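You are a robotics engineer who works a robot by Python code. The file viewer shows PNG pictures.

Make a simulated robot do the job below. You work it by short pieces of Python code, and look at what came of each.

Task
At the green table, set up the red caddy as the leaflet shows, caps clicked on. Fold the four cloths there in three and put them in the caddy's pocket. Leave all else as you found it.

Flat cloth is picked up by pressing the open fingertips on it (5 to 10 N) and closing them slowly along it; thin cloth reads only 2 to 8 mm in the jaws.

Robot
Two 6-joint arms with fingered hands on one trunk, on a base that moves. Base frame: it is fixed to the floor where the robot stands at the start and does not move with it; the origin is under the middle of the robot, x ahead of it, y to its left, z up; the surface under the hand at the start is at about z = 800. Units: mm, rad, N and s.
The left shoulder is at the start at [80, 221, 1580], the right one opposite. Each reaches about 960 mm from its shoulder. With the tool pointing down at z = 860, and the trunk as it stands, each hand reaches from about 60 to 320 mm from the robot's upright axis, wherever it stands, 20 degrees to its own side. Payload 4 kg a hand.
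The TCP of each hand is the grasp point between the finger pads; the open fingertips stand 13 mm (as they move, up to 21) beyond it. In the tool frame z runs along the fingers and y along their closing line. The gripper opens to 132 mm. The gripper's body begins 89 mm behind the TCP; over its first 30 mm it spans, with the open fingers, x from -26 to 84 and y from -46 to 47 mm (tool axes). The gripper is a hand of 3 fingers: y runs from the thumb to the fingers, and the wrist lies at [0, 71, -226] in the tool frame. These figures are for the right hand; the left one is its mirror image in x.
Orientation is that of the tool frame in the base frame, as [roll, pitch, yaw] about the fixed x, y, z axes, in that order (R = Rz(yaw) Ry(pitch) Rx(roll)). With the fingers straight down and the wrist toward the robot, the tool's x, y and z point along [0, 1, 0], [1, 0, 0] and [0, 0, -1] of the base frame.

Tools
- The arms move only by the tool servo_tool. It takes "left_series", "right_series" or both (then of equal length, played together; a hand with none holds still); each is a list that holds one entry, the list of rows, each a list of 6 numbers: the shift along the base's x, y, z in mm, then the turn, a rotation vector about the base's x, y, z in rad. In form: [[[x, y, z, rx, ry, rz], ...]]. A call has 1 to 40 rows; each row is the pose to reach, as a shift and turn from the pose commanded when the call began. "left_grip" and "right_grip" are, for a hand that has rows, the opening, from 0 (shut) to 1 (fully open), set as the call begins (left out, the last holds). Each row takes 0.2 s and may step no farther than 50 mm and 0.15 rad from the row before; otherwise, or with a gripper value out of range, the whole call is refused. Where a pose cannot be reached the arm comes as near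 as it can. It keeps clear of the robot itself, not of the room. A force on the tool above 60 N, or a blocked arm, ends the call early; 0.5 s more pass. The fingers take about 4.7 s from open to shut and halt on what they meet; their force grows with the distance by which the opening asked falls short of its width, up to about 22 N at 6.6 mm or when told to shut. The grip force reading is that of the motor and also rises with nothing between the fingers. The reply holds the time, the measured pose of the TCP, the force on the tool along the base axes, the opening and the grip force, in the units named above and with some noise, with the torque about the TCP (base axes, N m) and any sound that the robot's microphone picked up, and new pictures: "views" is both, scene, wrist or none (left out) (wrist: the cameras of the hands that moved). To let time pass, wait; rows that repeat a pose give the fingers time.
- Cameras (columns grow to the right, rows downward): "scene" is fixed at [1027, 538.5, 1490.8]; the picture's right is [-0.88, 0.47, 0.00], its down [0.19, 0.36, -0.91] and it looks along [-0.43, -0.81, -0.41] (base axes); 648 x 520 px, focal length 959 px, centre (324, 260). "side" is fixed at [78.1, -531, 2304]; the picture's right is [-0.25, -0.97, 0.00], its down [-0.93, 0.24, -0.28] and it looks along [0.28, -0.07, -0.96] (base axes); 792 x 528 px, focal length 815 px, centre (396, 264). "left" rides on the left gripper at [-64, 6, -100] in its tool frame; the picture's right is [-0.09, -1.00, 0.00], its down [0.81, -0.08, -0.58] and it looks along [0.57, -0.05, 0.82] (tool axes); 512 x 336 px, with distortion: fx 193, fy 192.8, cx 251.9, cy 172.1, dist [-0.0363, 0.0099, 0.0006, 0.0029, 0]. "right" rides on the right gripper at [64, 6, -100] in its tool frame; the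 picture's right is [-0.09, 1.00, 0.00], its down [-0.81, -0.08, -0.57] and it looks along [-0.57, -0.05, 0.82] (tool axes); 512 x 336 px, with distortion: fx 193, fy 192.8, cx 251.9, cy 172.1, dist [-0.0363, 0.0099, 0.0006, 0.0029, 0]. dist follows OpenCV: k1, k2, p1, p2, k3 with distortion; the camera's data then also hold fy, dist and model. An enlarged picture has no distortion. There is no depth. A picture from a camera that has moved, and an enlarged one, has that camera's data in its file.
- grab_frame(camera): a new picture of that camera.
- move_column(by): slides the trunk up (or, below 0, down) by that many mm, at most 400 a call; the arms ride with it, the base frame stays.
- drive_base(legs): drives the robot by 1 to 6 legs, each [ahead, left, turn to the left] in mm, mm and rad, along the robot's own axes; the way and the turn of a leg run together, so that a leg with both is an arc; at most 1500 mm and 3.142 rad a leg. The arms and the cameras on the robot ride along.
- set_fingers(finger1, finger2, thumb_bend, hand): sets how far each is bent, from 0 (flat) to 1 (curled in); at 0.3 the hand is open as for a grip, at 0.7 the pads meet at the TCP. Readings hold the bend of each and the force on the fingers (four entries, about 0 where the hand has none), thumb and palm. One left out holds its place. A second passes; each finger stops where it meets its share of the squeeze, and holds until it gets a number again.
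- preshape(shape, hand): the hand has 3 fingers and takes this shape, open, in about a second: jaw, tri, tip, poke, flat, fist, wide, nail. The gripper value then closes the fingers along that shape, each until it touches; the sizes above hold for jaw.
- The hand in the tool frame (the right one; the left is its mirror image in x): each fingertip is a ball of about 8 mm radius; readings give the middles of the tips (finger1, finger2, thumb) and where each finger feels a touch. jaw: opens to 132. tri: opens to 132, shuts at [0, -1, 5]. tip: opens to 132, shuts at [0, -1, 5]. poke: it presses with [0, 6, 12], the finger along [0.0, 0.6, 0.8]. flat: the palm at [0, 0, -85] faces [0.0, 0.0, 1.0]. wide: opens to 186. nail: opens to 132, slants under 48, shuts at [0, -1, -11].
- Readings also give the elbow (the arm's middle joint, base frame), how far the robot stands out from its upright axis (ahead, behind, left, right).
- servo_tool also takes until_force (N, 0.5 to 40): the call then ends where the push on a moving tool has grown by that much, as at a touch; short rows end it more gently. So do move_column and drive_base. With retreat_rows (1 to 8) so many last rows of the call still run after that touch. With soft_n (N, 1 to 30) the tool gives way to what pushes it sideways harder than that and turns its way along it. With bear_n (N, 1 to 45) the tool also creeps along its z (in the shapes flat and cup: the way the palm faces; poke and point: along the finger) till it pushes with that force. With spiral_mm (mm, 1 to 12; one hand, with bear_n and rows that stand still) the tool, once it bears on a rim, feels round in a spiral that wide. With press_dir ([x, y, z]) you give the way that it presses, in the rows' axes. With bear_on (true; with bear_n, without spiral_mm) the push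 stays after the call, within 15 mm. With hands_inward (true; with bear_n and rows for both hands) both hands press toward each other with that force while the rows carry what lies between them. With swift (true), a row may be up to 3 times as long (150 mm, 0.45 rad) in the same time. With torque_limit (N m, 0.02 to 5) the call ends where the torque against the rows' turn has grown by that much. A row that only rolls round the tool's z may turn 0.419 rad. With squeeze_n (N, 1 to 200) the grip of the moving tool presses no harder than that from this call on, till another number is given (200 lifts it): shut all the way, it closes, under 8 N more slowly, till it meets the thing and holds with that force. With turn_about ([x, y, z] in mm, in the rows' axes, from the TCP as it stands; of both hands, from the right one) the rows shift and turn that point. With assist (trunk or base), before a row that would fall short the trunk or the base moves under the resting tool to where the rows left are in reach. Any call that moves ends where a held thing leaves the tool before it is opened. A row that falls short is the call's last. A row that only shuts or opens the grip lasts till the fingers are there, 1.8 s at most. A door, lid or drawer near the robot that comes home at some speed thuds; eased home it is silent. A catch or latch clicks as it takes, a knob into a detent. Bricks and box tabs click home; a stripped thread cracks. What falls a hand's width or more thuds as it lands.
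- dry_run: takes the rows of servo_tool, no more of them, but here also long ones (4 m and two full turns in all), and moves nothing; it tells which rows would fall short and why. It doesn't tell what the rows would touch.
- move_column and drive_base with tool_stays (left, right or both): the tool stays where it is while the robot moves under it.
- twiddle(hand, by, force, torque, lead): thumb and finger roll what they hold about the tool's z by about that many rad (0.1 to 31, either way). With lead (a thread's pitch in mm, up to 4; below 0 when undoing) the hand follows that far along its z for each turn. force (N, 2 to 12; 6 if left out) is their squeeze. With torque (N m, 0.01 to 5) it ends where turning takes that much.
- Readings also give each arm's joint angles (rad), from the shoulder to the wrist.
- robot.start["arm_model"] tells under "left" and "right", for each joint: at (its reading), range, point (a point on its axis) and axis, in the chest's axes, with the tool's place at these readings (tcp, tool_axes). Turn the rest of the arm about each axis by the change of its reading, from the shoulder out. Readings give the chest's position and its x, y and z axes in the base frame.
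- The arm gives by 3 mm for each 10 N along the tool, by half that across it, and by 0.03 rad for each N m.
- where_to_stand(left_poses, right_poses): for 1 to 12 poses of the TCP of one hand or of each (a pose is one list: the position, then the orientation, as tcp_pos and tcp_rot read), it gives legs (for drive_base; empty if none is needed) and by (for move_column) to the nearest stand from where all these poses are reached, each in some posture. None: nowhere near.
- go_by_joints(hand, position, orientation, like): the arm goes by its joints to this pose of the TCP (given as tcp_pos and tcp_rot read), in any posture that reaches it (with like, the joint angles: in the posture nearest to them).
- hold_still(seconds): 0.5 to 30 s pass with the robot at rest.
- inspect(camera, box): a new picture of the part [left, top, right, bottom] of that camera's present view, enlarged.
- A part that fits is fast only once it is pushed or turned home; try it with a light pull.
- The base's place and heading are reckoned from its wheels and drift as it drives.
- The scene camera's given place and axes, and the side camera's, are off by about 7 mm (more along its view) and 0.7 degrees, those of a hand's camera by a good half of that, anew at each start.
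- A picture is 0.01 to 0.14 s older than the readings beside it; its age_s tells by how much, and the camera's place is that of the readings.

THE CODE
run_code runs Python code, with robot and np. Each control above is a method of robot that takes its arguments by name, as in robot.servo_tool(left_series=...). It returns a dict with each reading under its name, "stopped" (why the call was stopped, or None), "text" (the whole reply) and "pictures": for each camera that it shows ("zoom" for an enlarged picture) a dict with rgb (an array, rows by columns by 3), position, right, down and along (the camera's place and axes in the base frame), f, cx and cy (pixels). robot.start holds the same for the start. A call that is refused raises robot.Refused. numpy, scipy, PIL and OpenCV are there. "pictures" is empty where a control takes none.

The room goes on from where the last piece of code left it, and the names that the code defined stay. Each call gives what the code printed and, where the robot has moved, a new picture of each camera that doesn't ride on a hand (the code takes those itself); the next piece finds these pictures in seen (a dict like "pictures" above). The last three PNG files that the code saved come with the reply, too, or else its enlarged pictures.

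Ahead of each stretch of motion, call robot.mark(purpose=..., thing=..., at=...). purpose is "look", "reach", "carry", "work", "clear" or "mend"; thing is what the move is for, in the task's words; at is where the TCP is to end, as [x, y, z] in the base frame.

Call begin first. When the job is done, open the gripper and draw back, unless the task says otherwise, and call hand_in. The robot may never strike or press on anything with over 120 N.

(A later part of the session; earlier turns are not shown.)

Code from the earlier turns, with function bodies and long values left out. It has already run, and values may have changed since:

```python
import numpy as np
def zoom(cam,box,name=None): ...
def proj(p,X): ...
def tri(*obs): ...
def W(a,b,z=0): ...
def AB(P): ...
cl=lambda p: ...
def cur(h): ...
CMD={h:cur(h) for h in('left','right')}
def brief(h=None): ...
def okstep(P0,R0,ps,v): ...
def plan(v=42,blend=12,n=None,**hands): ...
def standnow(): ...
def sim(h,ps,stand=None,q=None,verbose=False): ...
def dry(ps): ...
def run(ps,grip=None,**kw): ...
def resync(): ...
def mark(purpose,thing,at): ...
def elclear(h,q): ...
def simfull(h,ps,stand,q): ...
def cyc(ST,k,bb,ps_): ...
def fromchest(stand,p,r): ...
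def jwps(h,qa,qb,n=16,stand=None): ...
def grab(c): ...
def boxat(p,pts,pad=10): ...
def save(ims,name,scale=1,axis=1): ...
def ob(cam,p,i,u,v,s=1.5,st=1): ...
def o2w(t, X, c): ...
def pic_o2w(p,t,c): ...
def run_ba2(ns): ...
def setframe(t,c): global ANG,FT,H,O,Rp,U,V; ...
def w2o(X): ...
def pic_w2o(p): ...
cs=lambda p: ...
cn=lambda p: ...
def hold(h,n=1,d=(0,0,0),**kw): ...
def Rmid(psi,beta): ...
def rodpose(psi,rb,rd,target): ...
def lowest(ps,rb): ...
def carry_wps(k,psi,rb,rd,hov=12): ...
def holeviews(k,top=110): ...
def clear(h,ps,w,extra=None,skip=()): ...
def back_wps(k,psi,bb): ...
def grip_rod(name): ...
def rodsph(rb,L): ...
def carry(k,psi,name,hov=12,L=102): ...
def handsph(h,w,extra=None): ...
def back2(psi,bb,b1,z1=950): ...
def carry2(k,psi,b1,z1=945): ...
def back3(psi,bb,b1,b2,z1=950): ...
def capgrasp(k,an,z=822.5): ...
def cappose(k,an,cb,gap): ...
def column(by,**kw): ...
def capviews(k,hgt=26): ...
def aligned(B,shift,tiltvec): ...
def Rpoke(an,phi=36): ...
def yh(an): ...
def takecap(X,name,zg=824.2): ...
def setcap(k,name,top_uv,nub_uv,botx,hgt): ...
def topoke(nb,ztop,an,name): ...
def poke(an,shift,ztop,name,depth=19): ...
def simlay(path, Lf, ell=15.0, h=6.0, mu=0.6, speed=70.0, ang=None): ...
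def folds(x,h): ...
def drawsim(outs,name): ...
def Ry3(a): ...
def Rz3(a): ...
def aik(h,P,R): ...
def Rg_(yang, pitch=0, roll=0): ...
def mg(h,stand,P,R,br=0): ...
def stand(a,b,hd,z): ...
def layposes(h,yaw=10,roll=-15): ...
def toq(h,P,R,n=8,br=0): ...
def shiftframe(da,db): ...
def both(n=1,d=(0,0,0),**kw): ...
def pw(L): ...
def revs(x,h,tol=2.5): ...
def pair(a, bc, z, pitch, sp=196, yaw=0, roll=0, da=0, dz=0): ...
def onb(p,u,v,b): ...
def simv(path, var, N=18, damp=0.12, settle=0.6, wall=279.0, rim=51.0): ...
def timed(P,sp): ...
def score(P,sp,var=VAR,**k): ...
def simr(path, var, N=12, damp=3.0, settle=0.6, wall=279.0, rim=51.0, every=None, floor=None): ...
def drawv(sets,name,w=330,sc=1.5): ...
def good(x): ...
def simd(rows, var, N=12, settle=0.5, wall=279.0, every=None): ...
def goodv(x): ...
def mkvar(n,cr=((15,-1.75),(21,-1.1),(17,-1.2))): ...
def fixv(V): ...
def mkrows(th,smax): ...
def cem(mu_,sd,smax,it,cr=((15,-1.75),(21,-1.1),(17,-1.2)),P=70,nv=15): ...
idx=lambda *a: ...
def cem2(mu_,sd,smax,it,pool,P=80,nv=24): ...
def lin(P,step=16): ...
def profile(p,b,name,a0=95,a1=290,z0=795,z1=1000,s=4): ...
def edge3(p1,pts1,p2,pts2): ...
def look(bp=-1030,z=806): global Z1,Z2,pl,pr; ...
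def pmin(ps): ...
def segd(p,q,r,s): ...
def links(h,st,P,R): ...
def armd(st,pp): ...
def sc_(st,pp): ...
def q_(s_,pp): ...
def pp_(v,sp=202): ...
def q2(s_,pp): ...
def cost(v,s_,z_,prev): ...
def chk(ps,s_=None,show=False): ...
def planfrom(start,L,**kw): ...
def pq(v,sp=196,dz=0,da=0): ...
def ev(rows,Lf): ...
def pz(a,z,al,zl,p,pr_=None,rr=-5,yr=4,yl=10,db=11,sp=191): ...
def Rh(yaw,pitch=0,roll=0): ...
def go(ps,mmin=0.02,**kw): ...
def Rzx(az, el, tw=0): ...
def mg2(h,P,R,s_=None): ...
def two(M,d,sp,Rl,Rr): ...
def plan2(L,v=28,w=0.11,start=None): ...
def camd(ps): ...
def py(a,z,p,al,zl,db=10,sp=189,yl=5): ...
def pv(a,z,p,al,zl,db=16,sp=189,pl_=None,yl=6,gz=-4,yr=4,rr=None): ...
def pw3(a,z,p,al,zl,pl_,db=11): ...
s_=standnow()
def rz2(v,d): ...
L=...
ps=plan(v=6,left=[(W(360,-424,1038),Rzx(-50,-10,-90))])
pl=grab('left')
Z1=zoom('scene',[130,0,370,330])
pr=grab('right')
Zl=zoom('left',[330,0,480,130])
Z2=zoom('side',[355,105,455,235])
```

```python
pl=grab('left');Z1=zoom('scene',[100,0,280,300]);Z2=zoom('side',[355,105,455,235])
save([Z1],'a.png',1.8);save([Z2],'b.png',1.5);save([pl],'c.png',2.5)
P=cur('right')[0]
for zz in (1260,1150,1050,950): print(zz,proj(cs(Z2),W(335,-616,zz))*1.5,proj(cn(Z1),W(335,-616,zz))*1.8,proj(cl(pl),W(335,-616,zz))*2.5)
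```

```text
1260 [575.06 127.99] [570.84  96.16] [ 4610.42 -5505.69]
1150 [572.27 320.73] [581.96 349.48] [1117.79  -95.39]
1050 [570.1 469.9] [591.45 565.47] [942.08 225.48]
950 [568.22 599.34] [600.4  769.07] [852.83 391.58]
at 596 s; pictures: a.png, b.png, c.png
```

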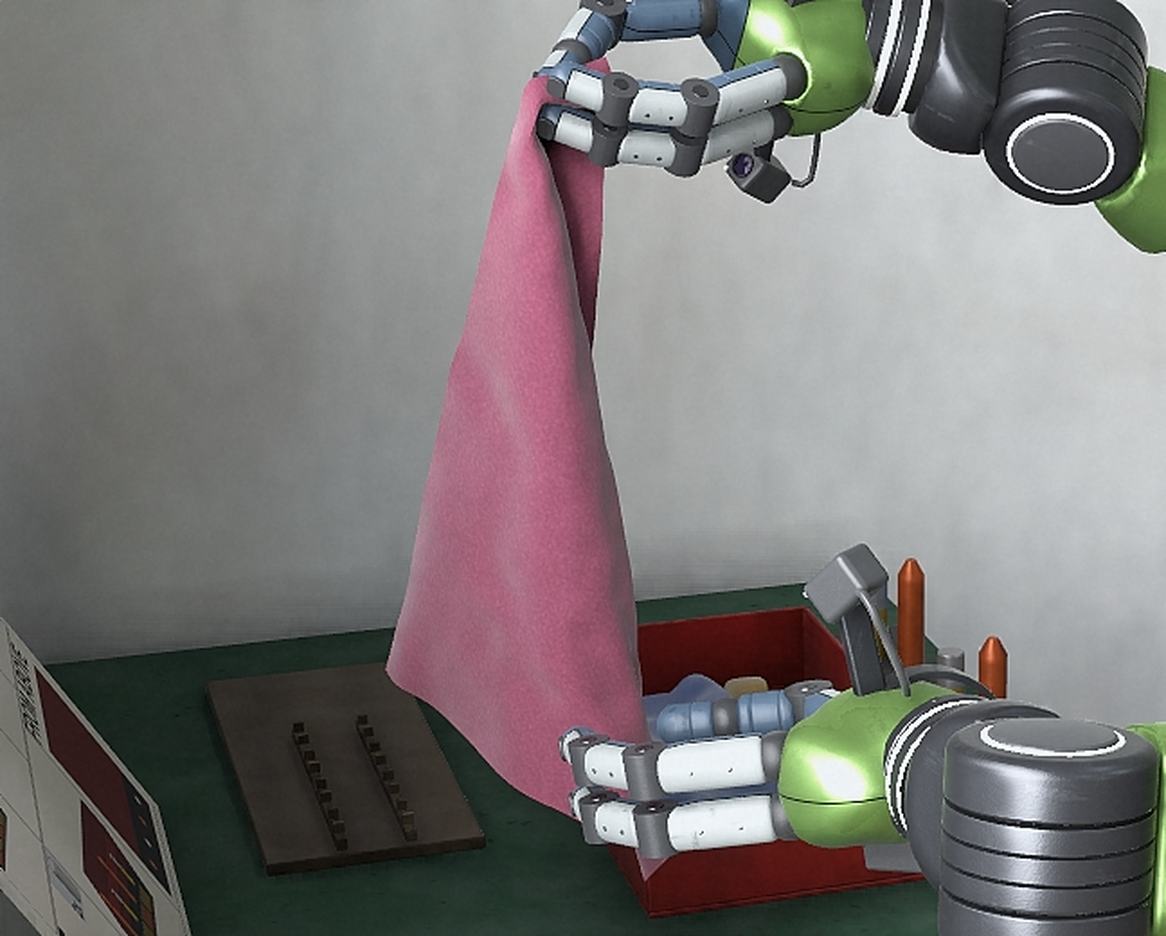

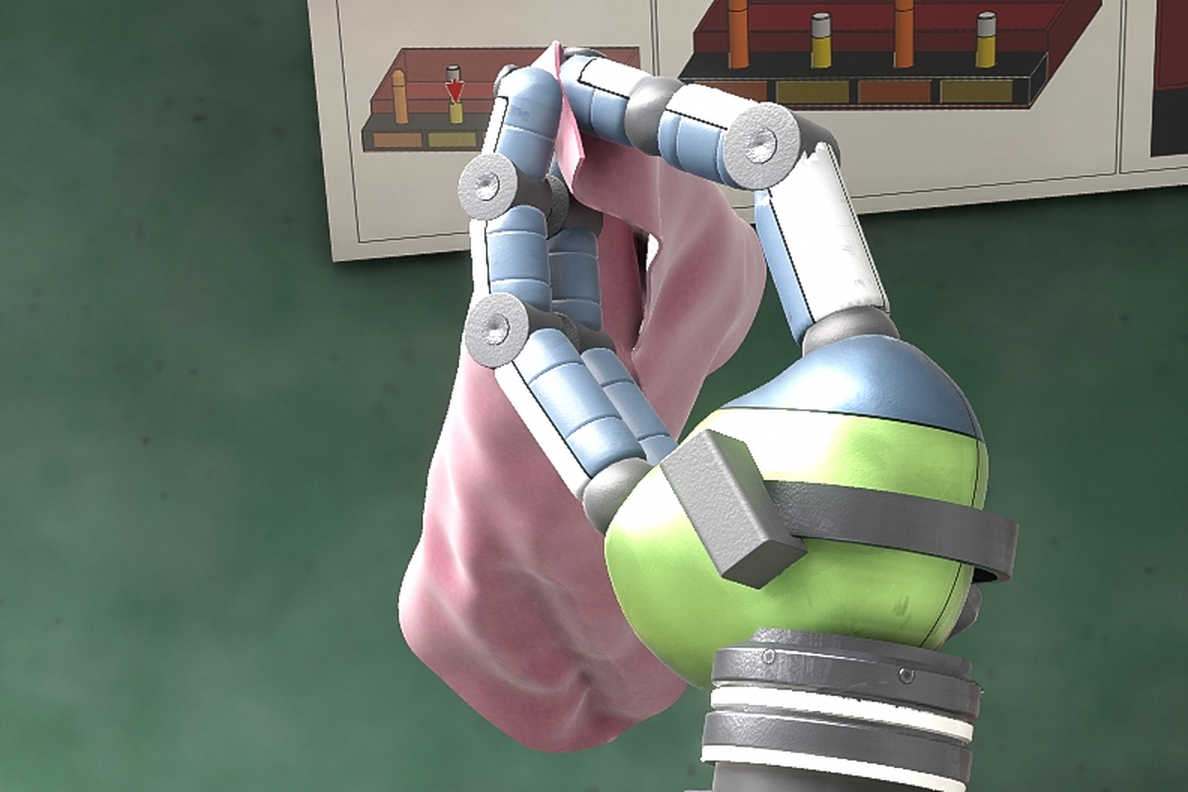

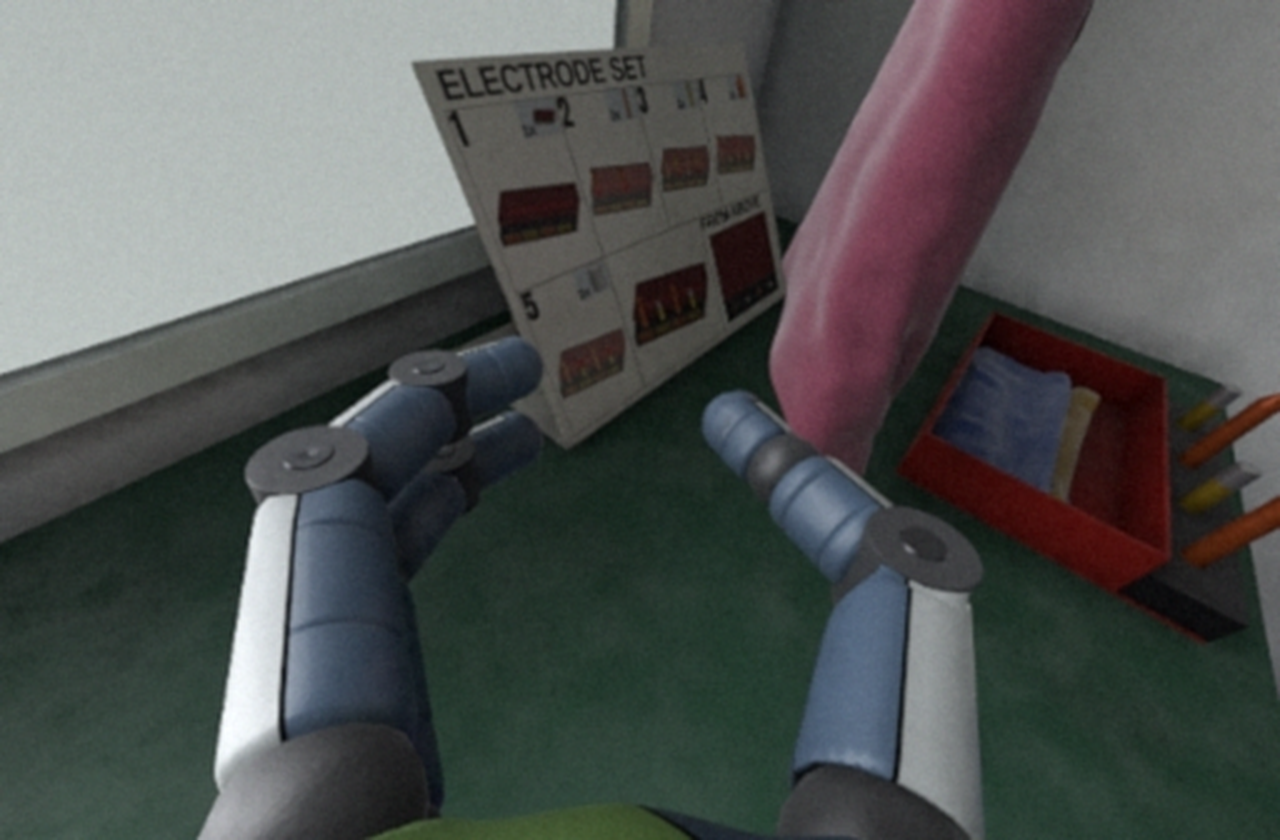

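```python
offD=np.array([2,-22,-210.])
for azR in (20,5,-10,-25):
  for aR,bR in ((335,-615),(370,-600),(370,-560)):
    PR=np.array([aR,bR,1260.]);D_=PR+rz2(offD,azR-20);az=-15+azR-20
    T=D_+rz2(np.array([14,0,21.]),az)
    pp={'left':(W(*T),Rzx(az,-8,-90)),'right':(W(*PR),Rzx(azR,-5,-122))}
    pq={'left':(W(*T)-90*Rzx(az,-8,-90)[:,2],Rzx(az,-8,-90)),'right':pp['right']}
    print(azR,aR,bR,az,np.round(q2(s_,pp),2),np.round(q2(s_,pq),2),camd({h:[pp[h]] for h in pp}))
```

```text
20 335 -615 -15 [  0.36   0.31 192.58] [  0.5    0.31 177.46] [90.]
20 370 -600 -15 [  0.41   0.41 192.96] [  0.5    0.41 180.12] [90.]
20 370 -560 -15 [  0.33   0.42 193.13] [  0.43   0.42 185.9 ] [90.]
5 335 -615 -30 [  0.32   0.34 193.13] [  0.43   0.34 194.6 ] [90.]
5 370 -600 -30 [  0.37   0.44 193.13] [  0.45   0.44 195.07] [90.]
5 370 -560 -30 [  0.3    0.48 193.13] [  0.4    0.48 196.06] [90.]
-10 335 -615 -45 [  0.33   0.44 191.18] [  0.37   0.44 196.06] [90.]
-10 370 -600 -45 [  0.47   0.55 188.55] [  0.28   0.55 196.06] [90.]
-10 370 -560 -45 [  0.34   0.61 185.64] [  0.19   0.61 196.06] [90.]
-25 335 -615 -60 [  0.53   0.6  177.98] [  0.23   0.6  195.99] [90.]
-25 370 -600 -60 [  0.65   0.62 173.86] [  0.25   0.62 193.7 ] [90.]
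-25 370 -560 -60 [  0.55   0.55 169.61] [  0.21   0.55 189.72] [90.]
at 596 s; pictures: none, as the robot has not moved
```

```python
azR=-12;PR=np.array([365,-598,1262.]);D_=PR+rz2(offD,azR-20);az=-15+azR-20
T=D_+rz2(np.array([14,0,21.]),az);Rl0=Rzx(az,-8,-90);pre=W(*T)-105*Rl0[:,2];print(T,AB(pre))
ps=plan2([{'left':(W(312,-470,1065),Rzx(-48,-9,-90)),'right':(W(350,-607,1261),Rzx(4,-5,-122))},{'left':(pre,Rl0),'right':(W(*PR),Rzx(azR,-5,-122))}],v=22,w=0.06)
print(camd(ps))
mark('reach','pink cloth',W(*T))
go(ps,0.05);robot.hold_still(seconds=1.5)
pl=grab('left');Z1=zoom('scene',[100,0,280,300]);Z2=zoom('side',[335,105,435,235])
save([Z1],'a.png',1.8);save([Z2],'b.png',1.5);save([pl],'c.png',2.5);brief()
```

```text
[ 364.59 -627.96 1073.  ] [ 293.67 -551.91 1087.61]
[338. 327. 313. 296. 277. 256. 234. 210. 188. 167. 150. 134.]
{'n': 12, 'l': (np.float64(0.04), 4), 'r': (np.float64(0.31), 0), 'd': (201, 11)}
Traceback (most recent call last):
  File "code279", line 7, in <module>
    go(ps,0.05);robot.hold_still(seconds=1.5)
    ~~^^^^^^^^^
  File "code212", line 4, in go
    assert c['l'][0]>=mmin or 'left' not in ps,'left margin'
           ^^^^^^^^^^^^^^^^^^^^^^^^^^^^^^^^^^^
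AssertionError: left margin
at 596 s; pictures: none, as the robot has not moved
```

```python
ps=plan2([{'left':(W(320,-478,1065),Rzx(-45,-9,-90)),'right':(W(350,-607,1261),Rzx(4,-5,-122))},{'left':(pre,Rl0),'right':(W(*PR),Rzx(azR,-5,-122))}],v=22,w=0.06)
go(ps,0.05);robot.hold_still(seconds=1.5)
pl=grab('left');Z1=zoom('scene',[100,0,280,300]);Z2=zoom('side',[335,105,435,235])
save([Z1],'a.png',1.8);save([Z2],'b.png',1.5);save([pl],'c.png',2.5);brief()
```

```text
{'n': 12, 'l': (np.float64(0.05), 4), 'r': (np.float64(0.31), 0), 'd': (201, 11)}
t=599.4 stop=None
left: ab=[ 292.51 -552.1  1086.  ] F=[0.2, 2.6, -0.9] M=[-0.22, -0.12, -0.23] w=43.8 gf=0.0 ff=[0.0, 0.0, 0.0, 0.1, 0.0, 0.0] tips=[[-13.0, 29.7, 5.1], [12.3, 29.9, 4.2], [-0.5, -31.1, 4.0]] q=[-0.005, -0.365, 0.0, 2.121, 1.367, -1.143, 0.344]
right: ab=[ 365.22 -598.91 1261.3 ] F=[-0.1, -1.2, 0.0] M=[-0.03, -0.03, 0.23] w=0.0 gf=11.3 ff=[0.0, 0.0, 0.0, 0.0, 0.1, 0.0] tips=[[11.5, 3.0, 6.1], [-12.0, 3.2, 5.8], [0.1, -5.7, 3.7]] q=[-0.812, 0.133, 0.0, 2.023, -1.611, -1.133, -1.025]
at 601 s; pictures: scene, side, a.png, b.png, c.png
```

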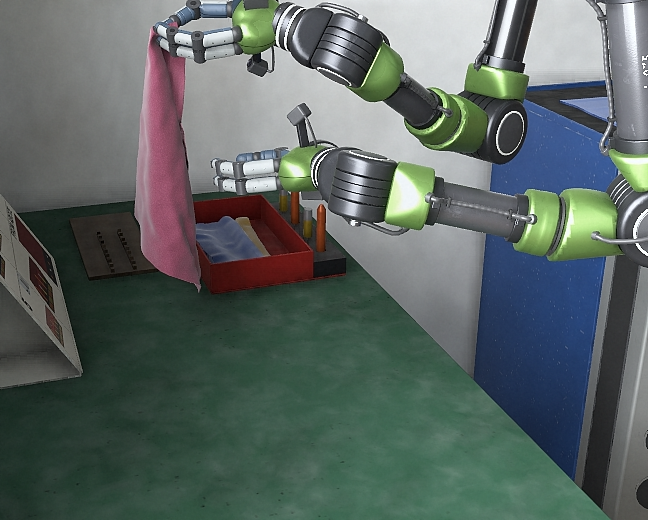

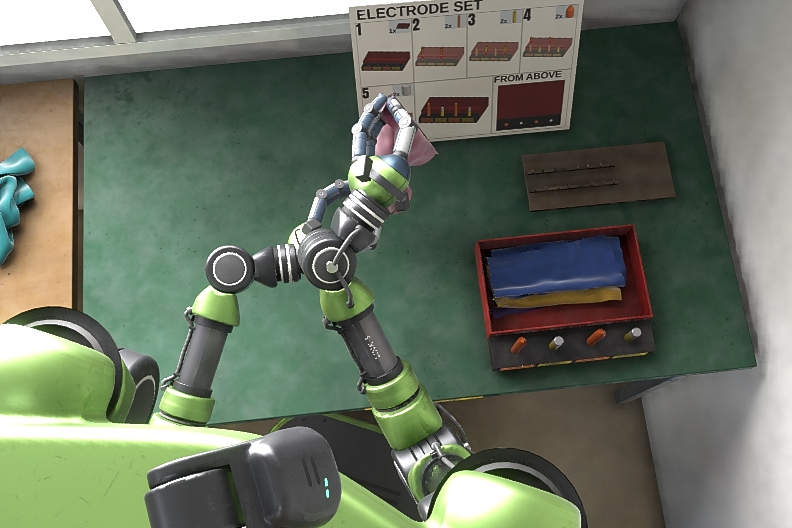

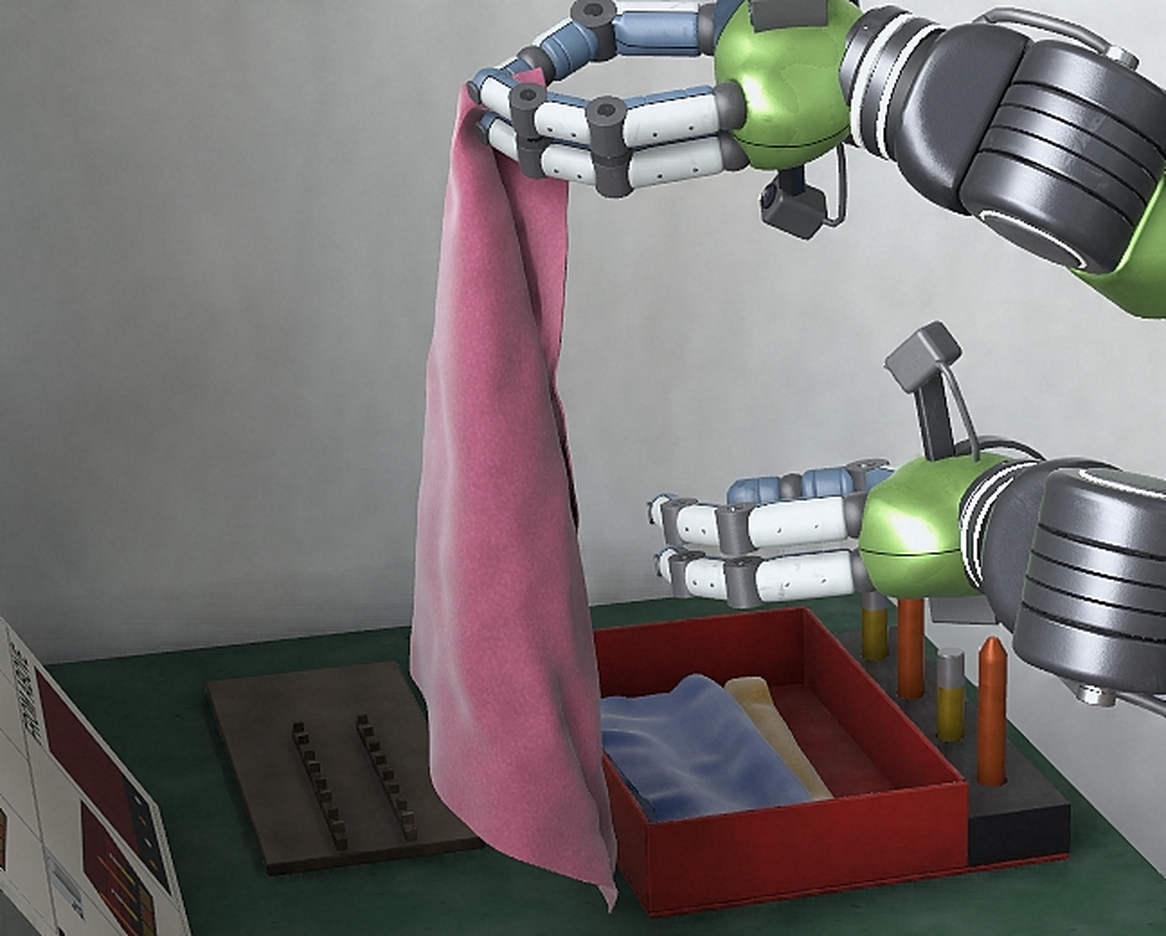

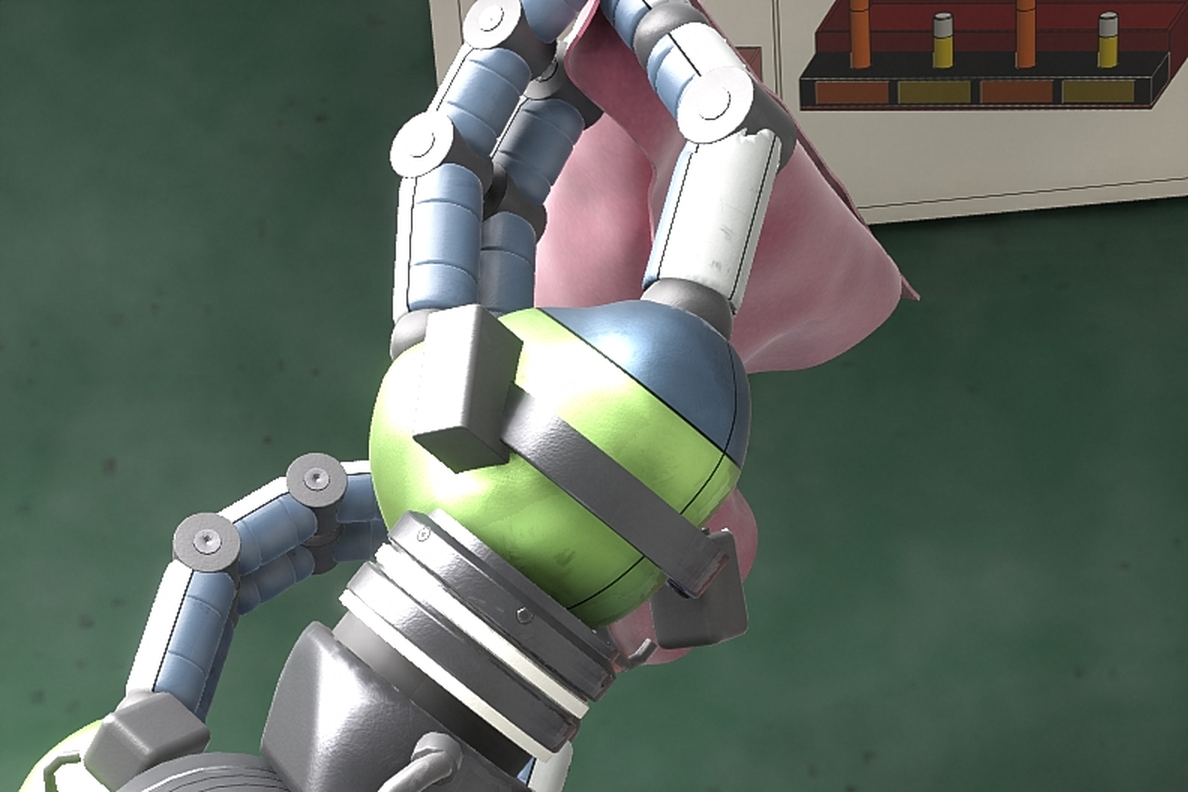

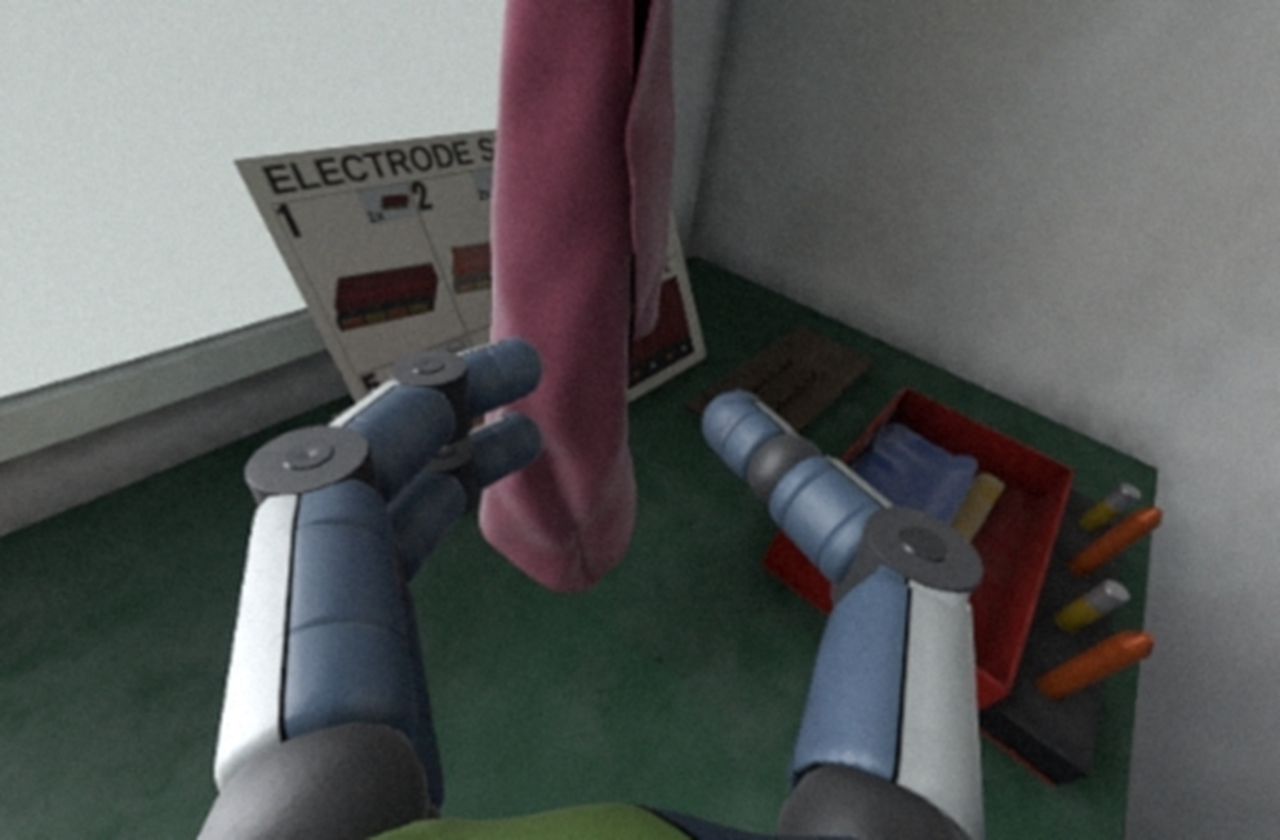

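```python
Zl=zoom('left',[190,0,330,160]);Za=zoom('scene',[140,70,240,200]);pl=grab('left')
save([Zl],'a.png',3);save([Za],'b.png',1.8);save([pl],'c.png',2.5)
```

```text
at 601 s; pictures: a.png, b.png, c.png
```

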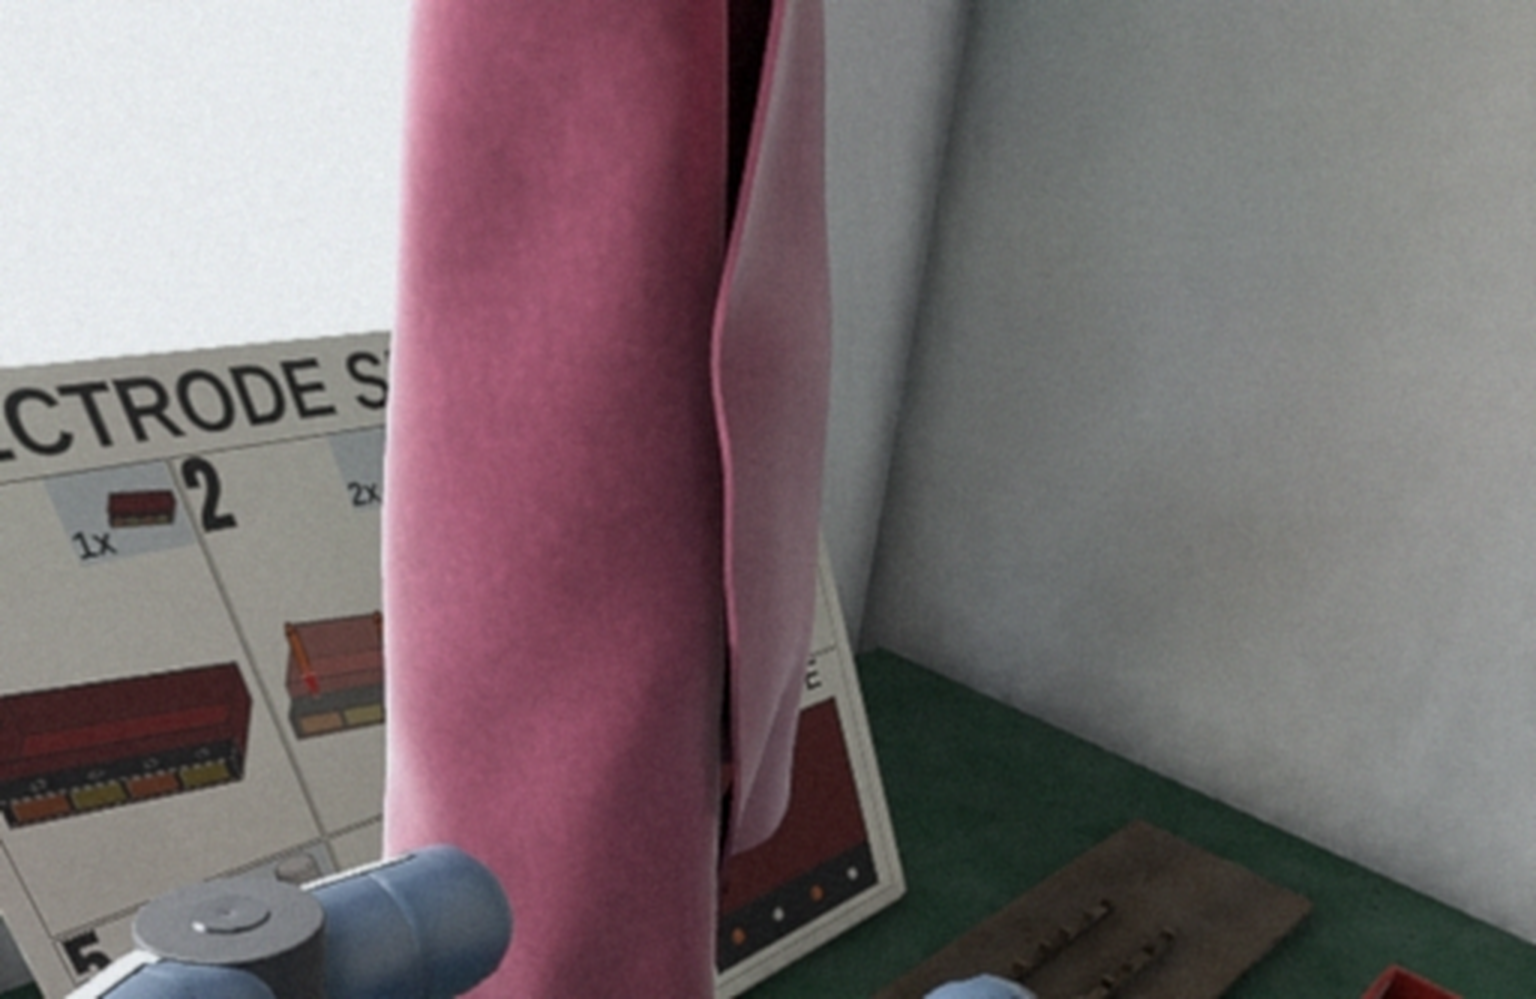

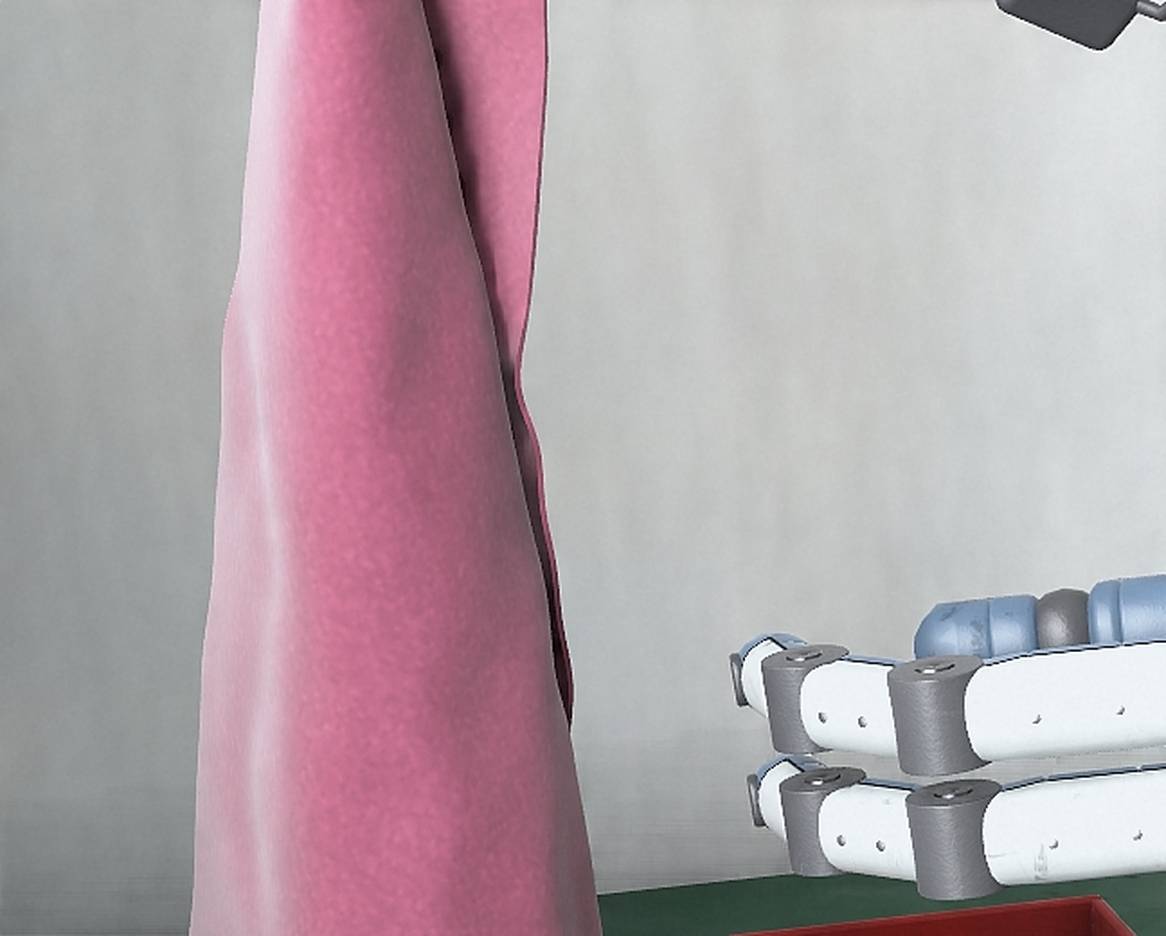

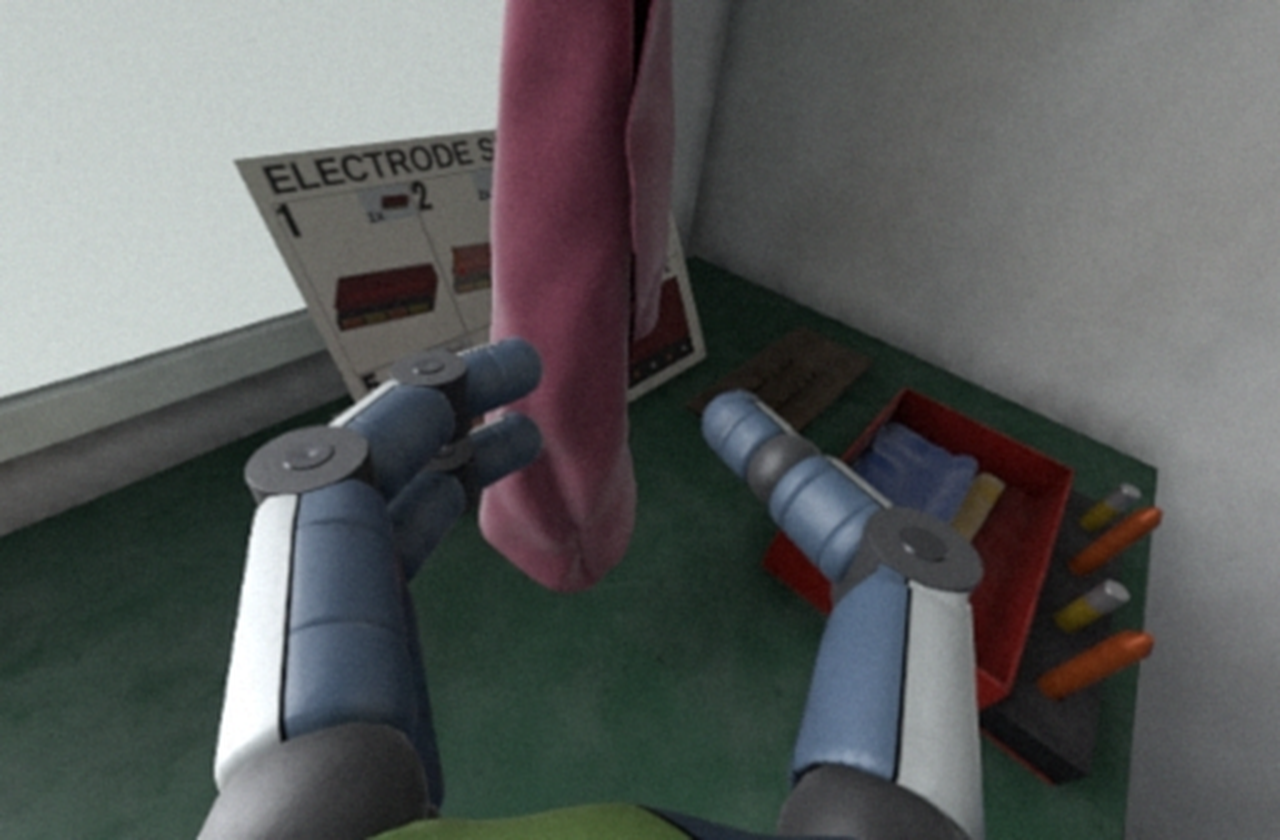

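```python
P,R=cur('left')
El=np.array([(778,0),(750,150),(718,340),(727,450),(730,600),(737,780),(735,850)])/3
Es=np.array([(547,0),(545,100),(530,290),(518,380),(540,450),(550,540),(573,690),(571,725),(572,800)])/1.8
for o in edge3(cl(Zl),El,cn(Za),Es): print(o,((W(*o[0])-P)@R).round(1))
print('fold silhouettes')
Fl=np.array([(728,0),(727,150),(720,340),(720,600),(720,800),(716,990)])/3
Fs=np.array([(420,0),(455,150),(485,280),(505,400),(530,520),(555,680),(580,790),(602,930)])/1.8
for o in edge3(cl(Zl),Fl,cn(Za),Fs): print(o,((W(*o[0])-P)@R).round(1))
print(AB(cl(Zl)['position']))
X,e=tri((cl(Zl),785/3,815/3),(cs(Z2),903/1.5,285/1.5));print('fold1 bottom',AB(X),e,((X-P)@R).round(1))
```

```text
(array([ 344.5, -607.1, 1170.1]), np.float64(0.2)) [-93.8   0.1  63.2]
(array([ 346.3, -606.8, 1157.2]), np.float64(0.2)) [-81.2   1.7  66. ]
(array([ 349.4, -607.2, 1137.6]), np.float64(0.3)) [-62.1   3.6  71.2]
(array([ 346.2, -607.1, 1125.5]), np.float64(0.1)) [-49.8   1.4  70.6]
(array([ 344.4, -608.7, 1105.8]), np.float64(0.2)) [-30.3  -1.   73.3]
(array([ 341.1, -610.9, 1077.5]), np.float64(0.0)) [-2.2 -4.9 76.6]
(array([ 341.4, -612.8, 1063.4]), np.float64(0.3)) [11.6 -6.  80.1]
fold silhouettes
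(array([ 356. , -611.5, 1169.5]), np.float64(0.6)) [-94.8   5.5  74.3]
(array([ 354.1, -611.1, 1156.3]), np.float64(0.3)) [-81.5   4.4  74.5]
(array([ 351.9, -610.2, 1136.9]), np.float64(0.1)) [-62.    3.4  75.1]
(array([ 347.3, -609.7, 1104.6]), np.float64(0.2)) [-29.5   0.4  76.1]
(array([ 343.6, -610. , 1073. ]), np.float64(0.4)) [ 2.1 -2.5 78.2]
(array([ 338.8, -608.9, 1036.3]), np.float64(0.0)) [39.  -5.2 79.3]
[ 231.44 -480.86 1170.74]
fold1 bottom [ 391.03 -683.88 1023.2 ] [4.3, 4.3] [ 39.4 -18.6 170.6]
at 601 s; pictures: none, as the robot has not moved
```

```python
ps=plan2([{'left':CMD['left'],'right':(W(369,-600,1262),Rzx(-12,-32,-120))}],v=22,w=0.06)
print(camd(ps))
mark('work','pink cloth',W(369,-600,1262))
go({'right':ps['right']},0.05);robot.hold_still(seconds=1.5)
pl=grab('left');Z1=zoom('scene',[100,0,280,300]);Zl=zoom('left',[190,0,330,200])
save([Z1],'a.png',1.8);save([Zl],'b.png',2.5);save([pl],'c.png',2.5);brief()
```

```text
[134. 135. 135. 137. 139. 141. 144. 147. 149. 152. 154.]
{'n': 11, 'l': (np.float64(0.25), 0), 'r': (np.float64(0.48), 8), 'd': (205, 0)}
t=603.9 stop=None
left: ab=[ 292.69 -551.26 1086.1 ] F=[-0.1, 2.3, -0.7] M=[-0.16, -0.1, -0.16] w=43.8 gf=0.1 ff=[0.1, 0.0, 0.0, 0.0, 0.0, 0.0] tips=[[-13.0, 29.7, 5.1], [12.3, 29.9, 4.2], [-0.5, -31.1, 4.0]] q=[-0.002, -0.365, 0.0, 2.122, 1.367, -1.147, 0.342]
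right: ab=[ 369.21 -600.65 1261.2 ] F=[-0.5, -1.0, -0.3] M=[0.01, -0.09, 0.2] w=0.0 gf=11.7 ff=[0.0, 0.0, 0.1, 0.1, 0.0, 0.0] tips=[[11.4, 2.6, 4.3], [-12.0, 3.2, 5.8], [0.1, -5.7, 3.7]] q=[-0.78, 0.344, 0.0, 2.096, -1.176, -1.431, -1.66]
at 606 s; pictures: scene, side, a.png, b.png, c.png
```

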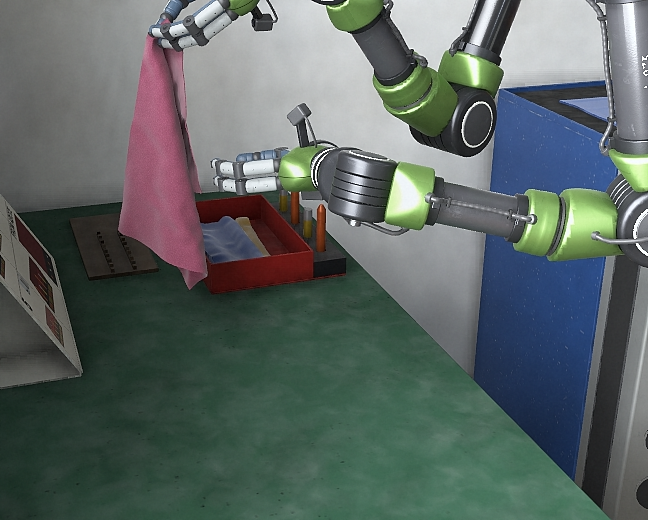

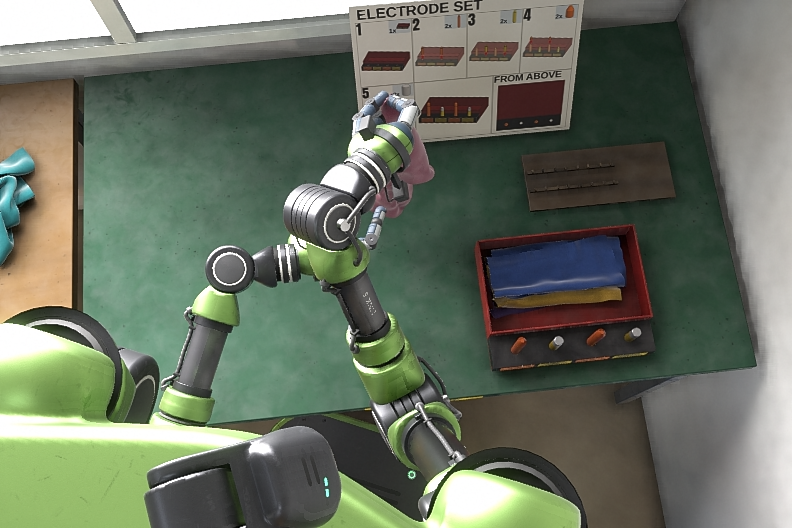

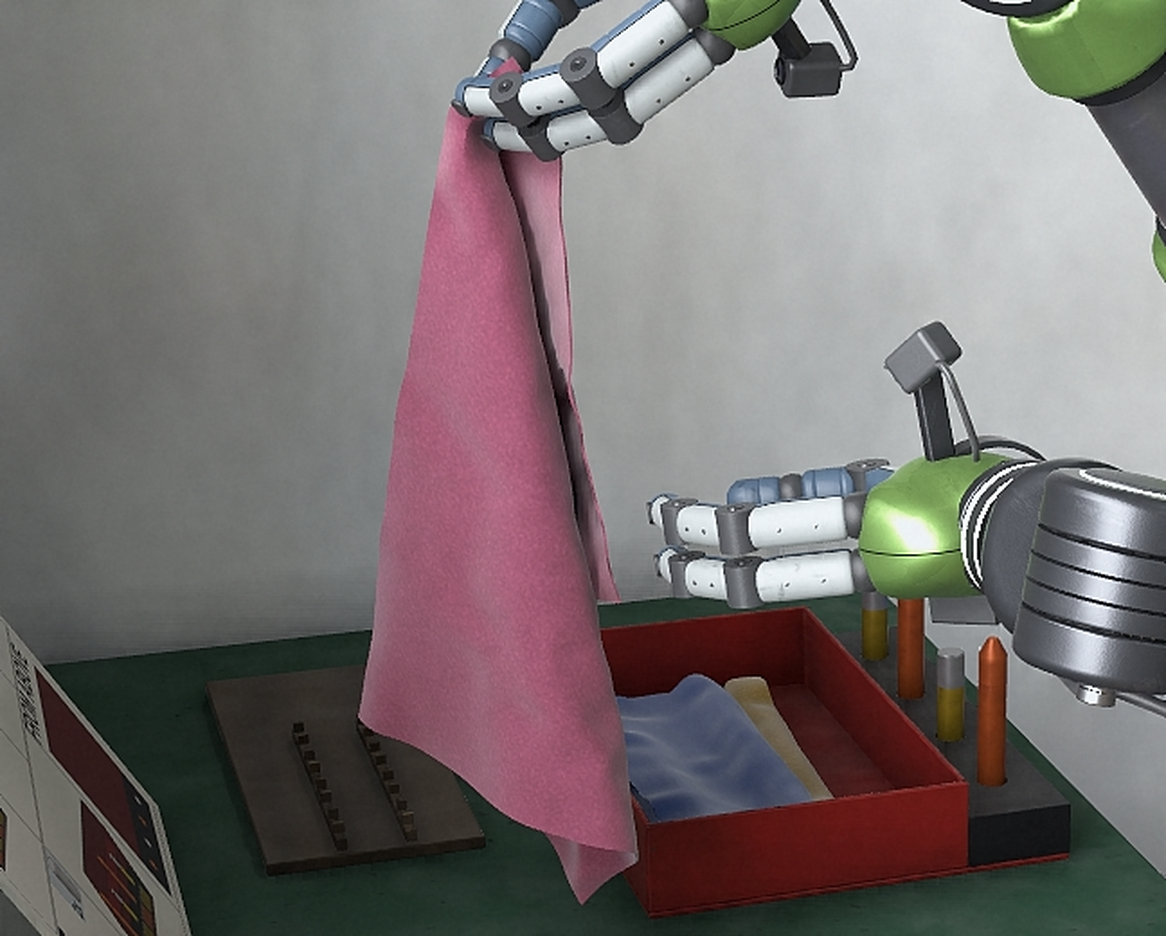

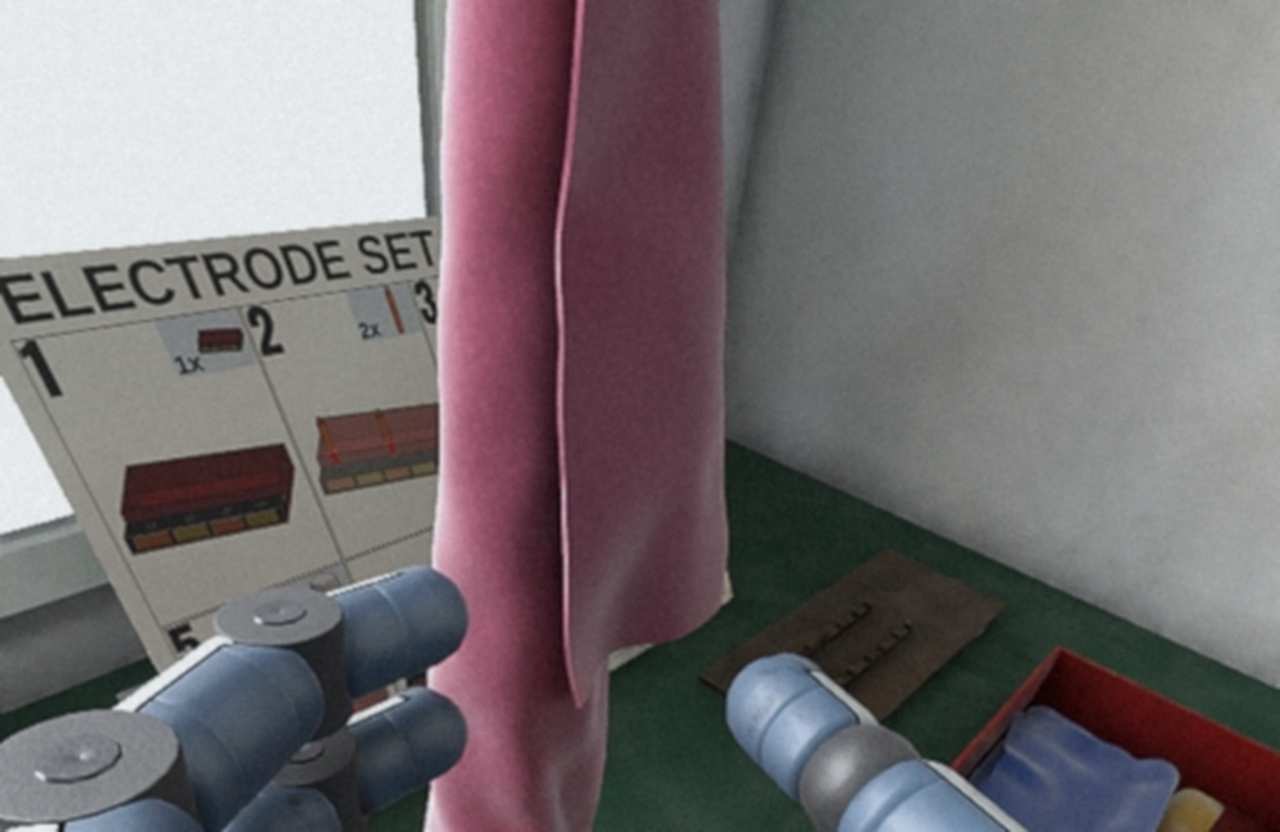

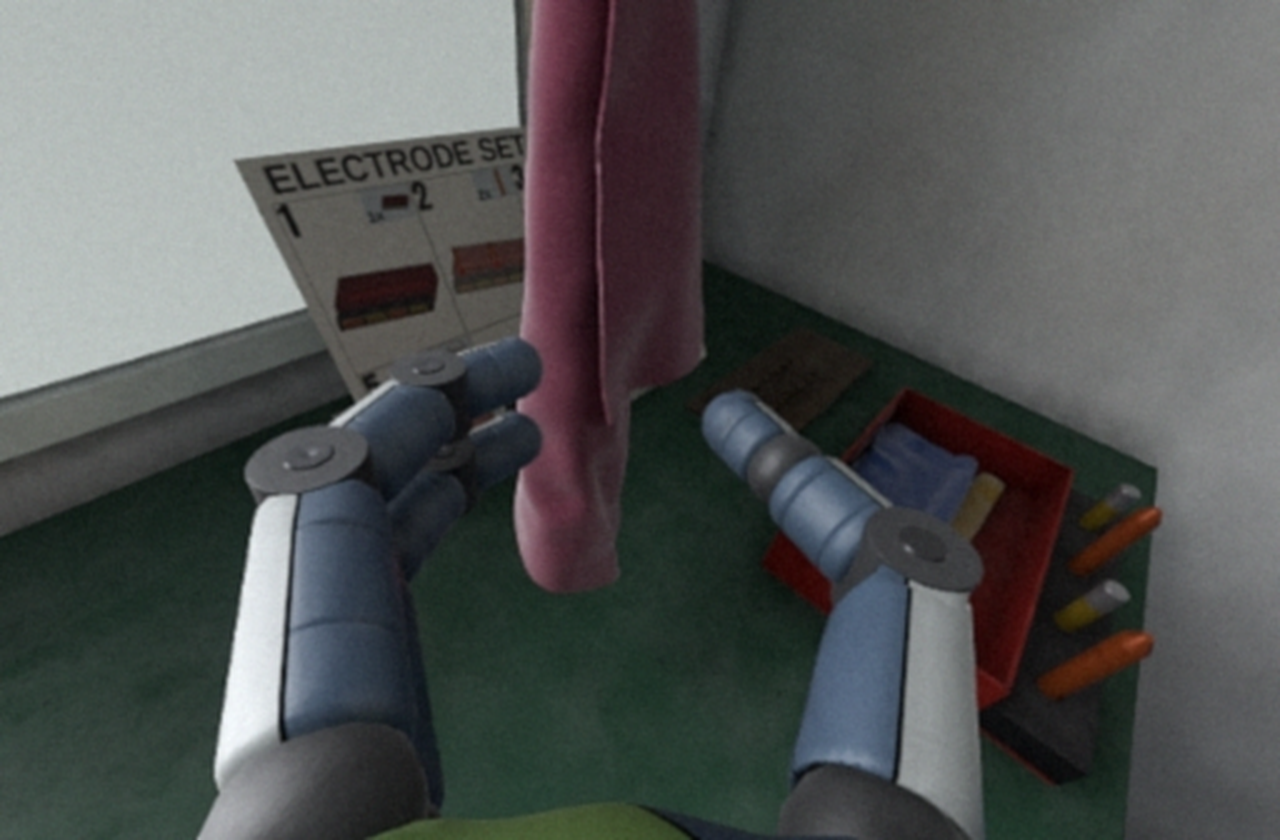

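```python
Zl=zoom('left',[190,40,330,200]);Za=zoom('scene',[140,95,250,225]);Z2=zoom('side',[345,120,445,235])
save([Zl],'a.png',2.5);save([Za],'b.png',1.8);save([Z2],'c.png',1.5)
```

```text
at 606 s; pictures: a.png, b.png, c.png
```

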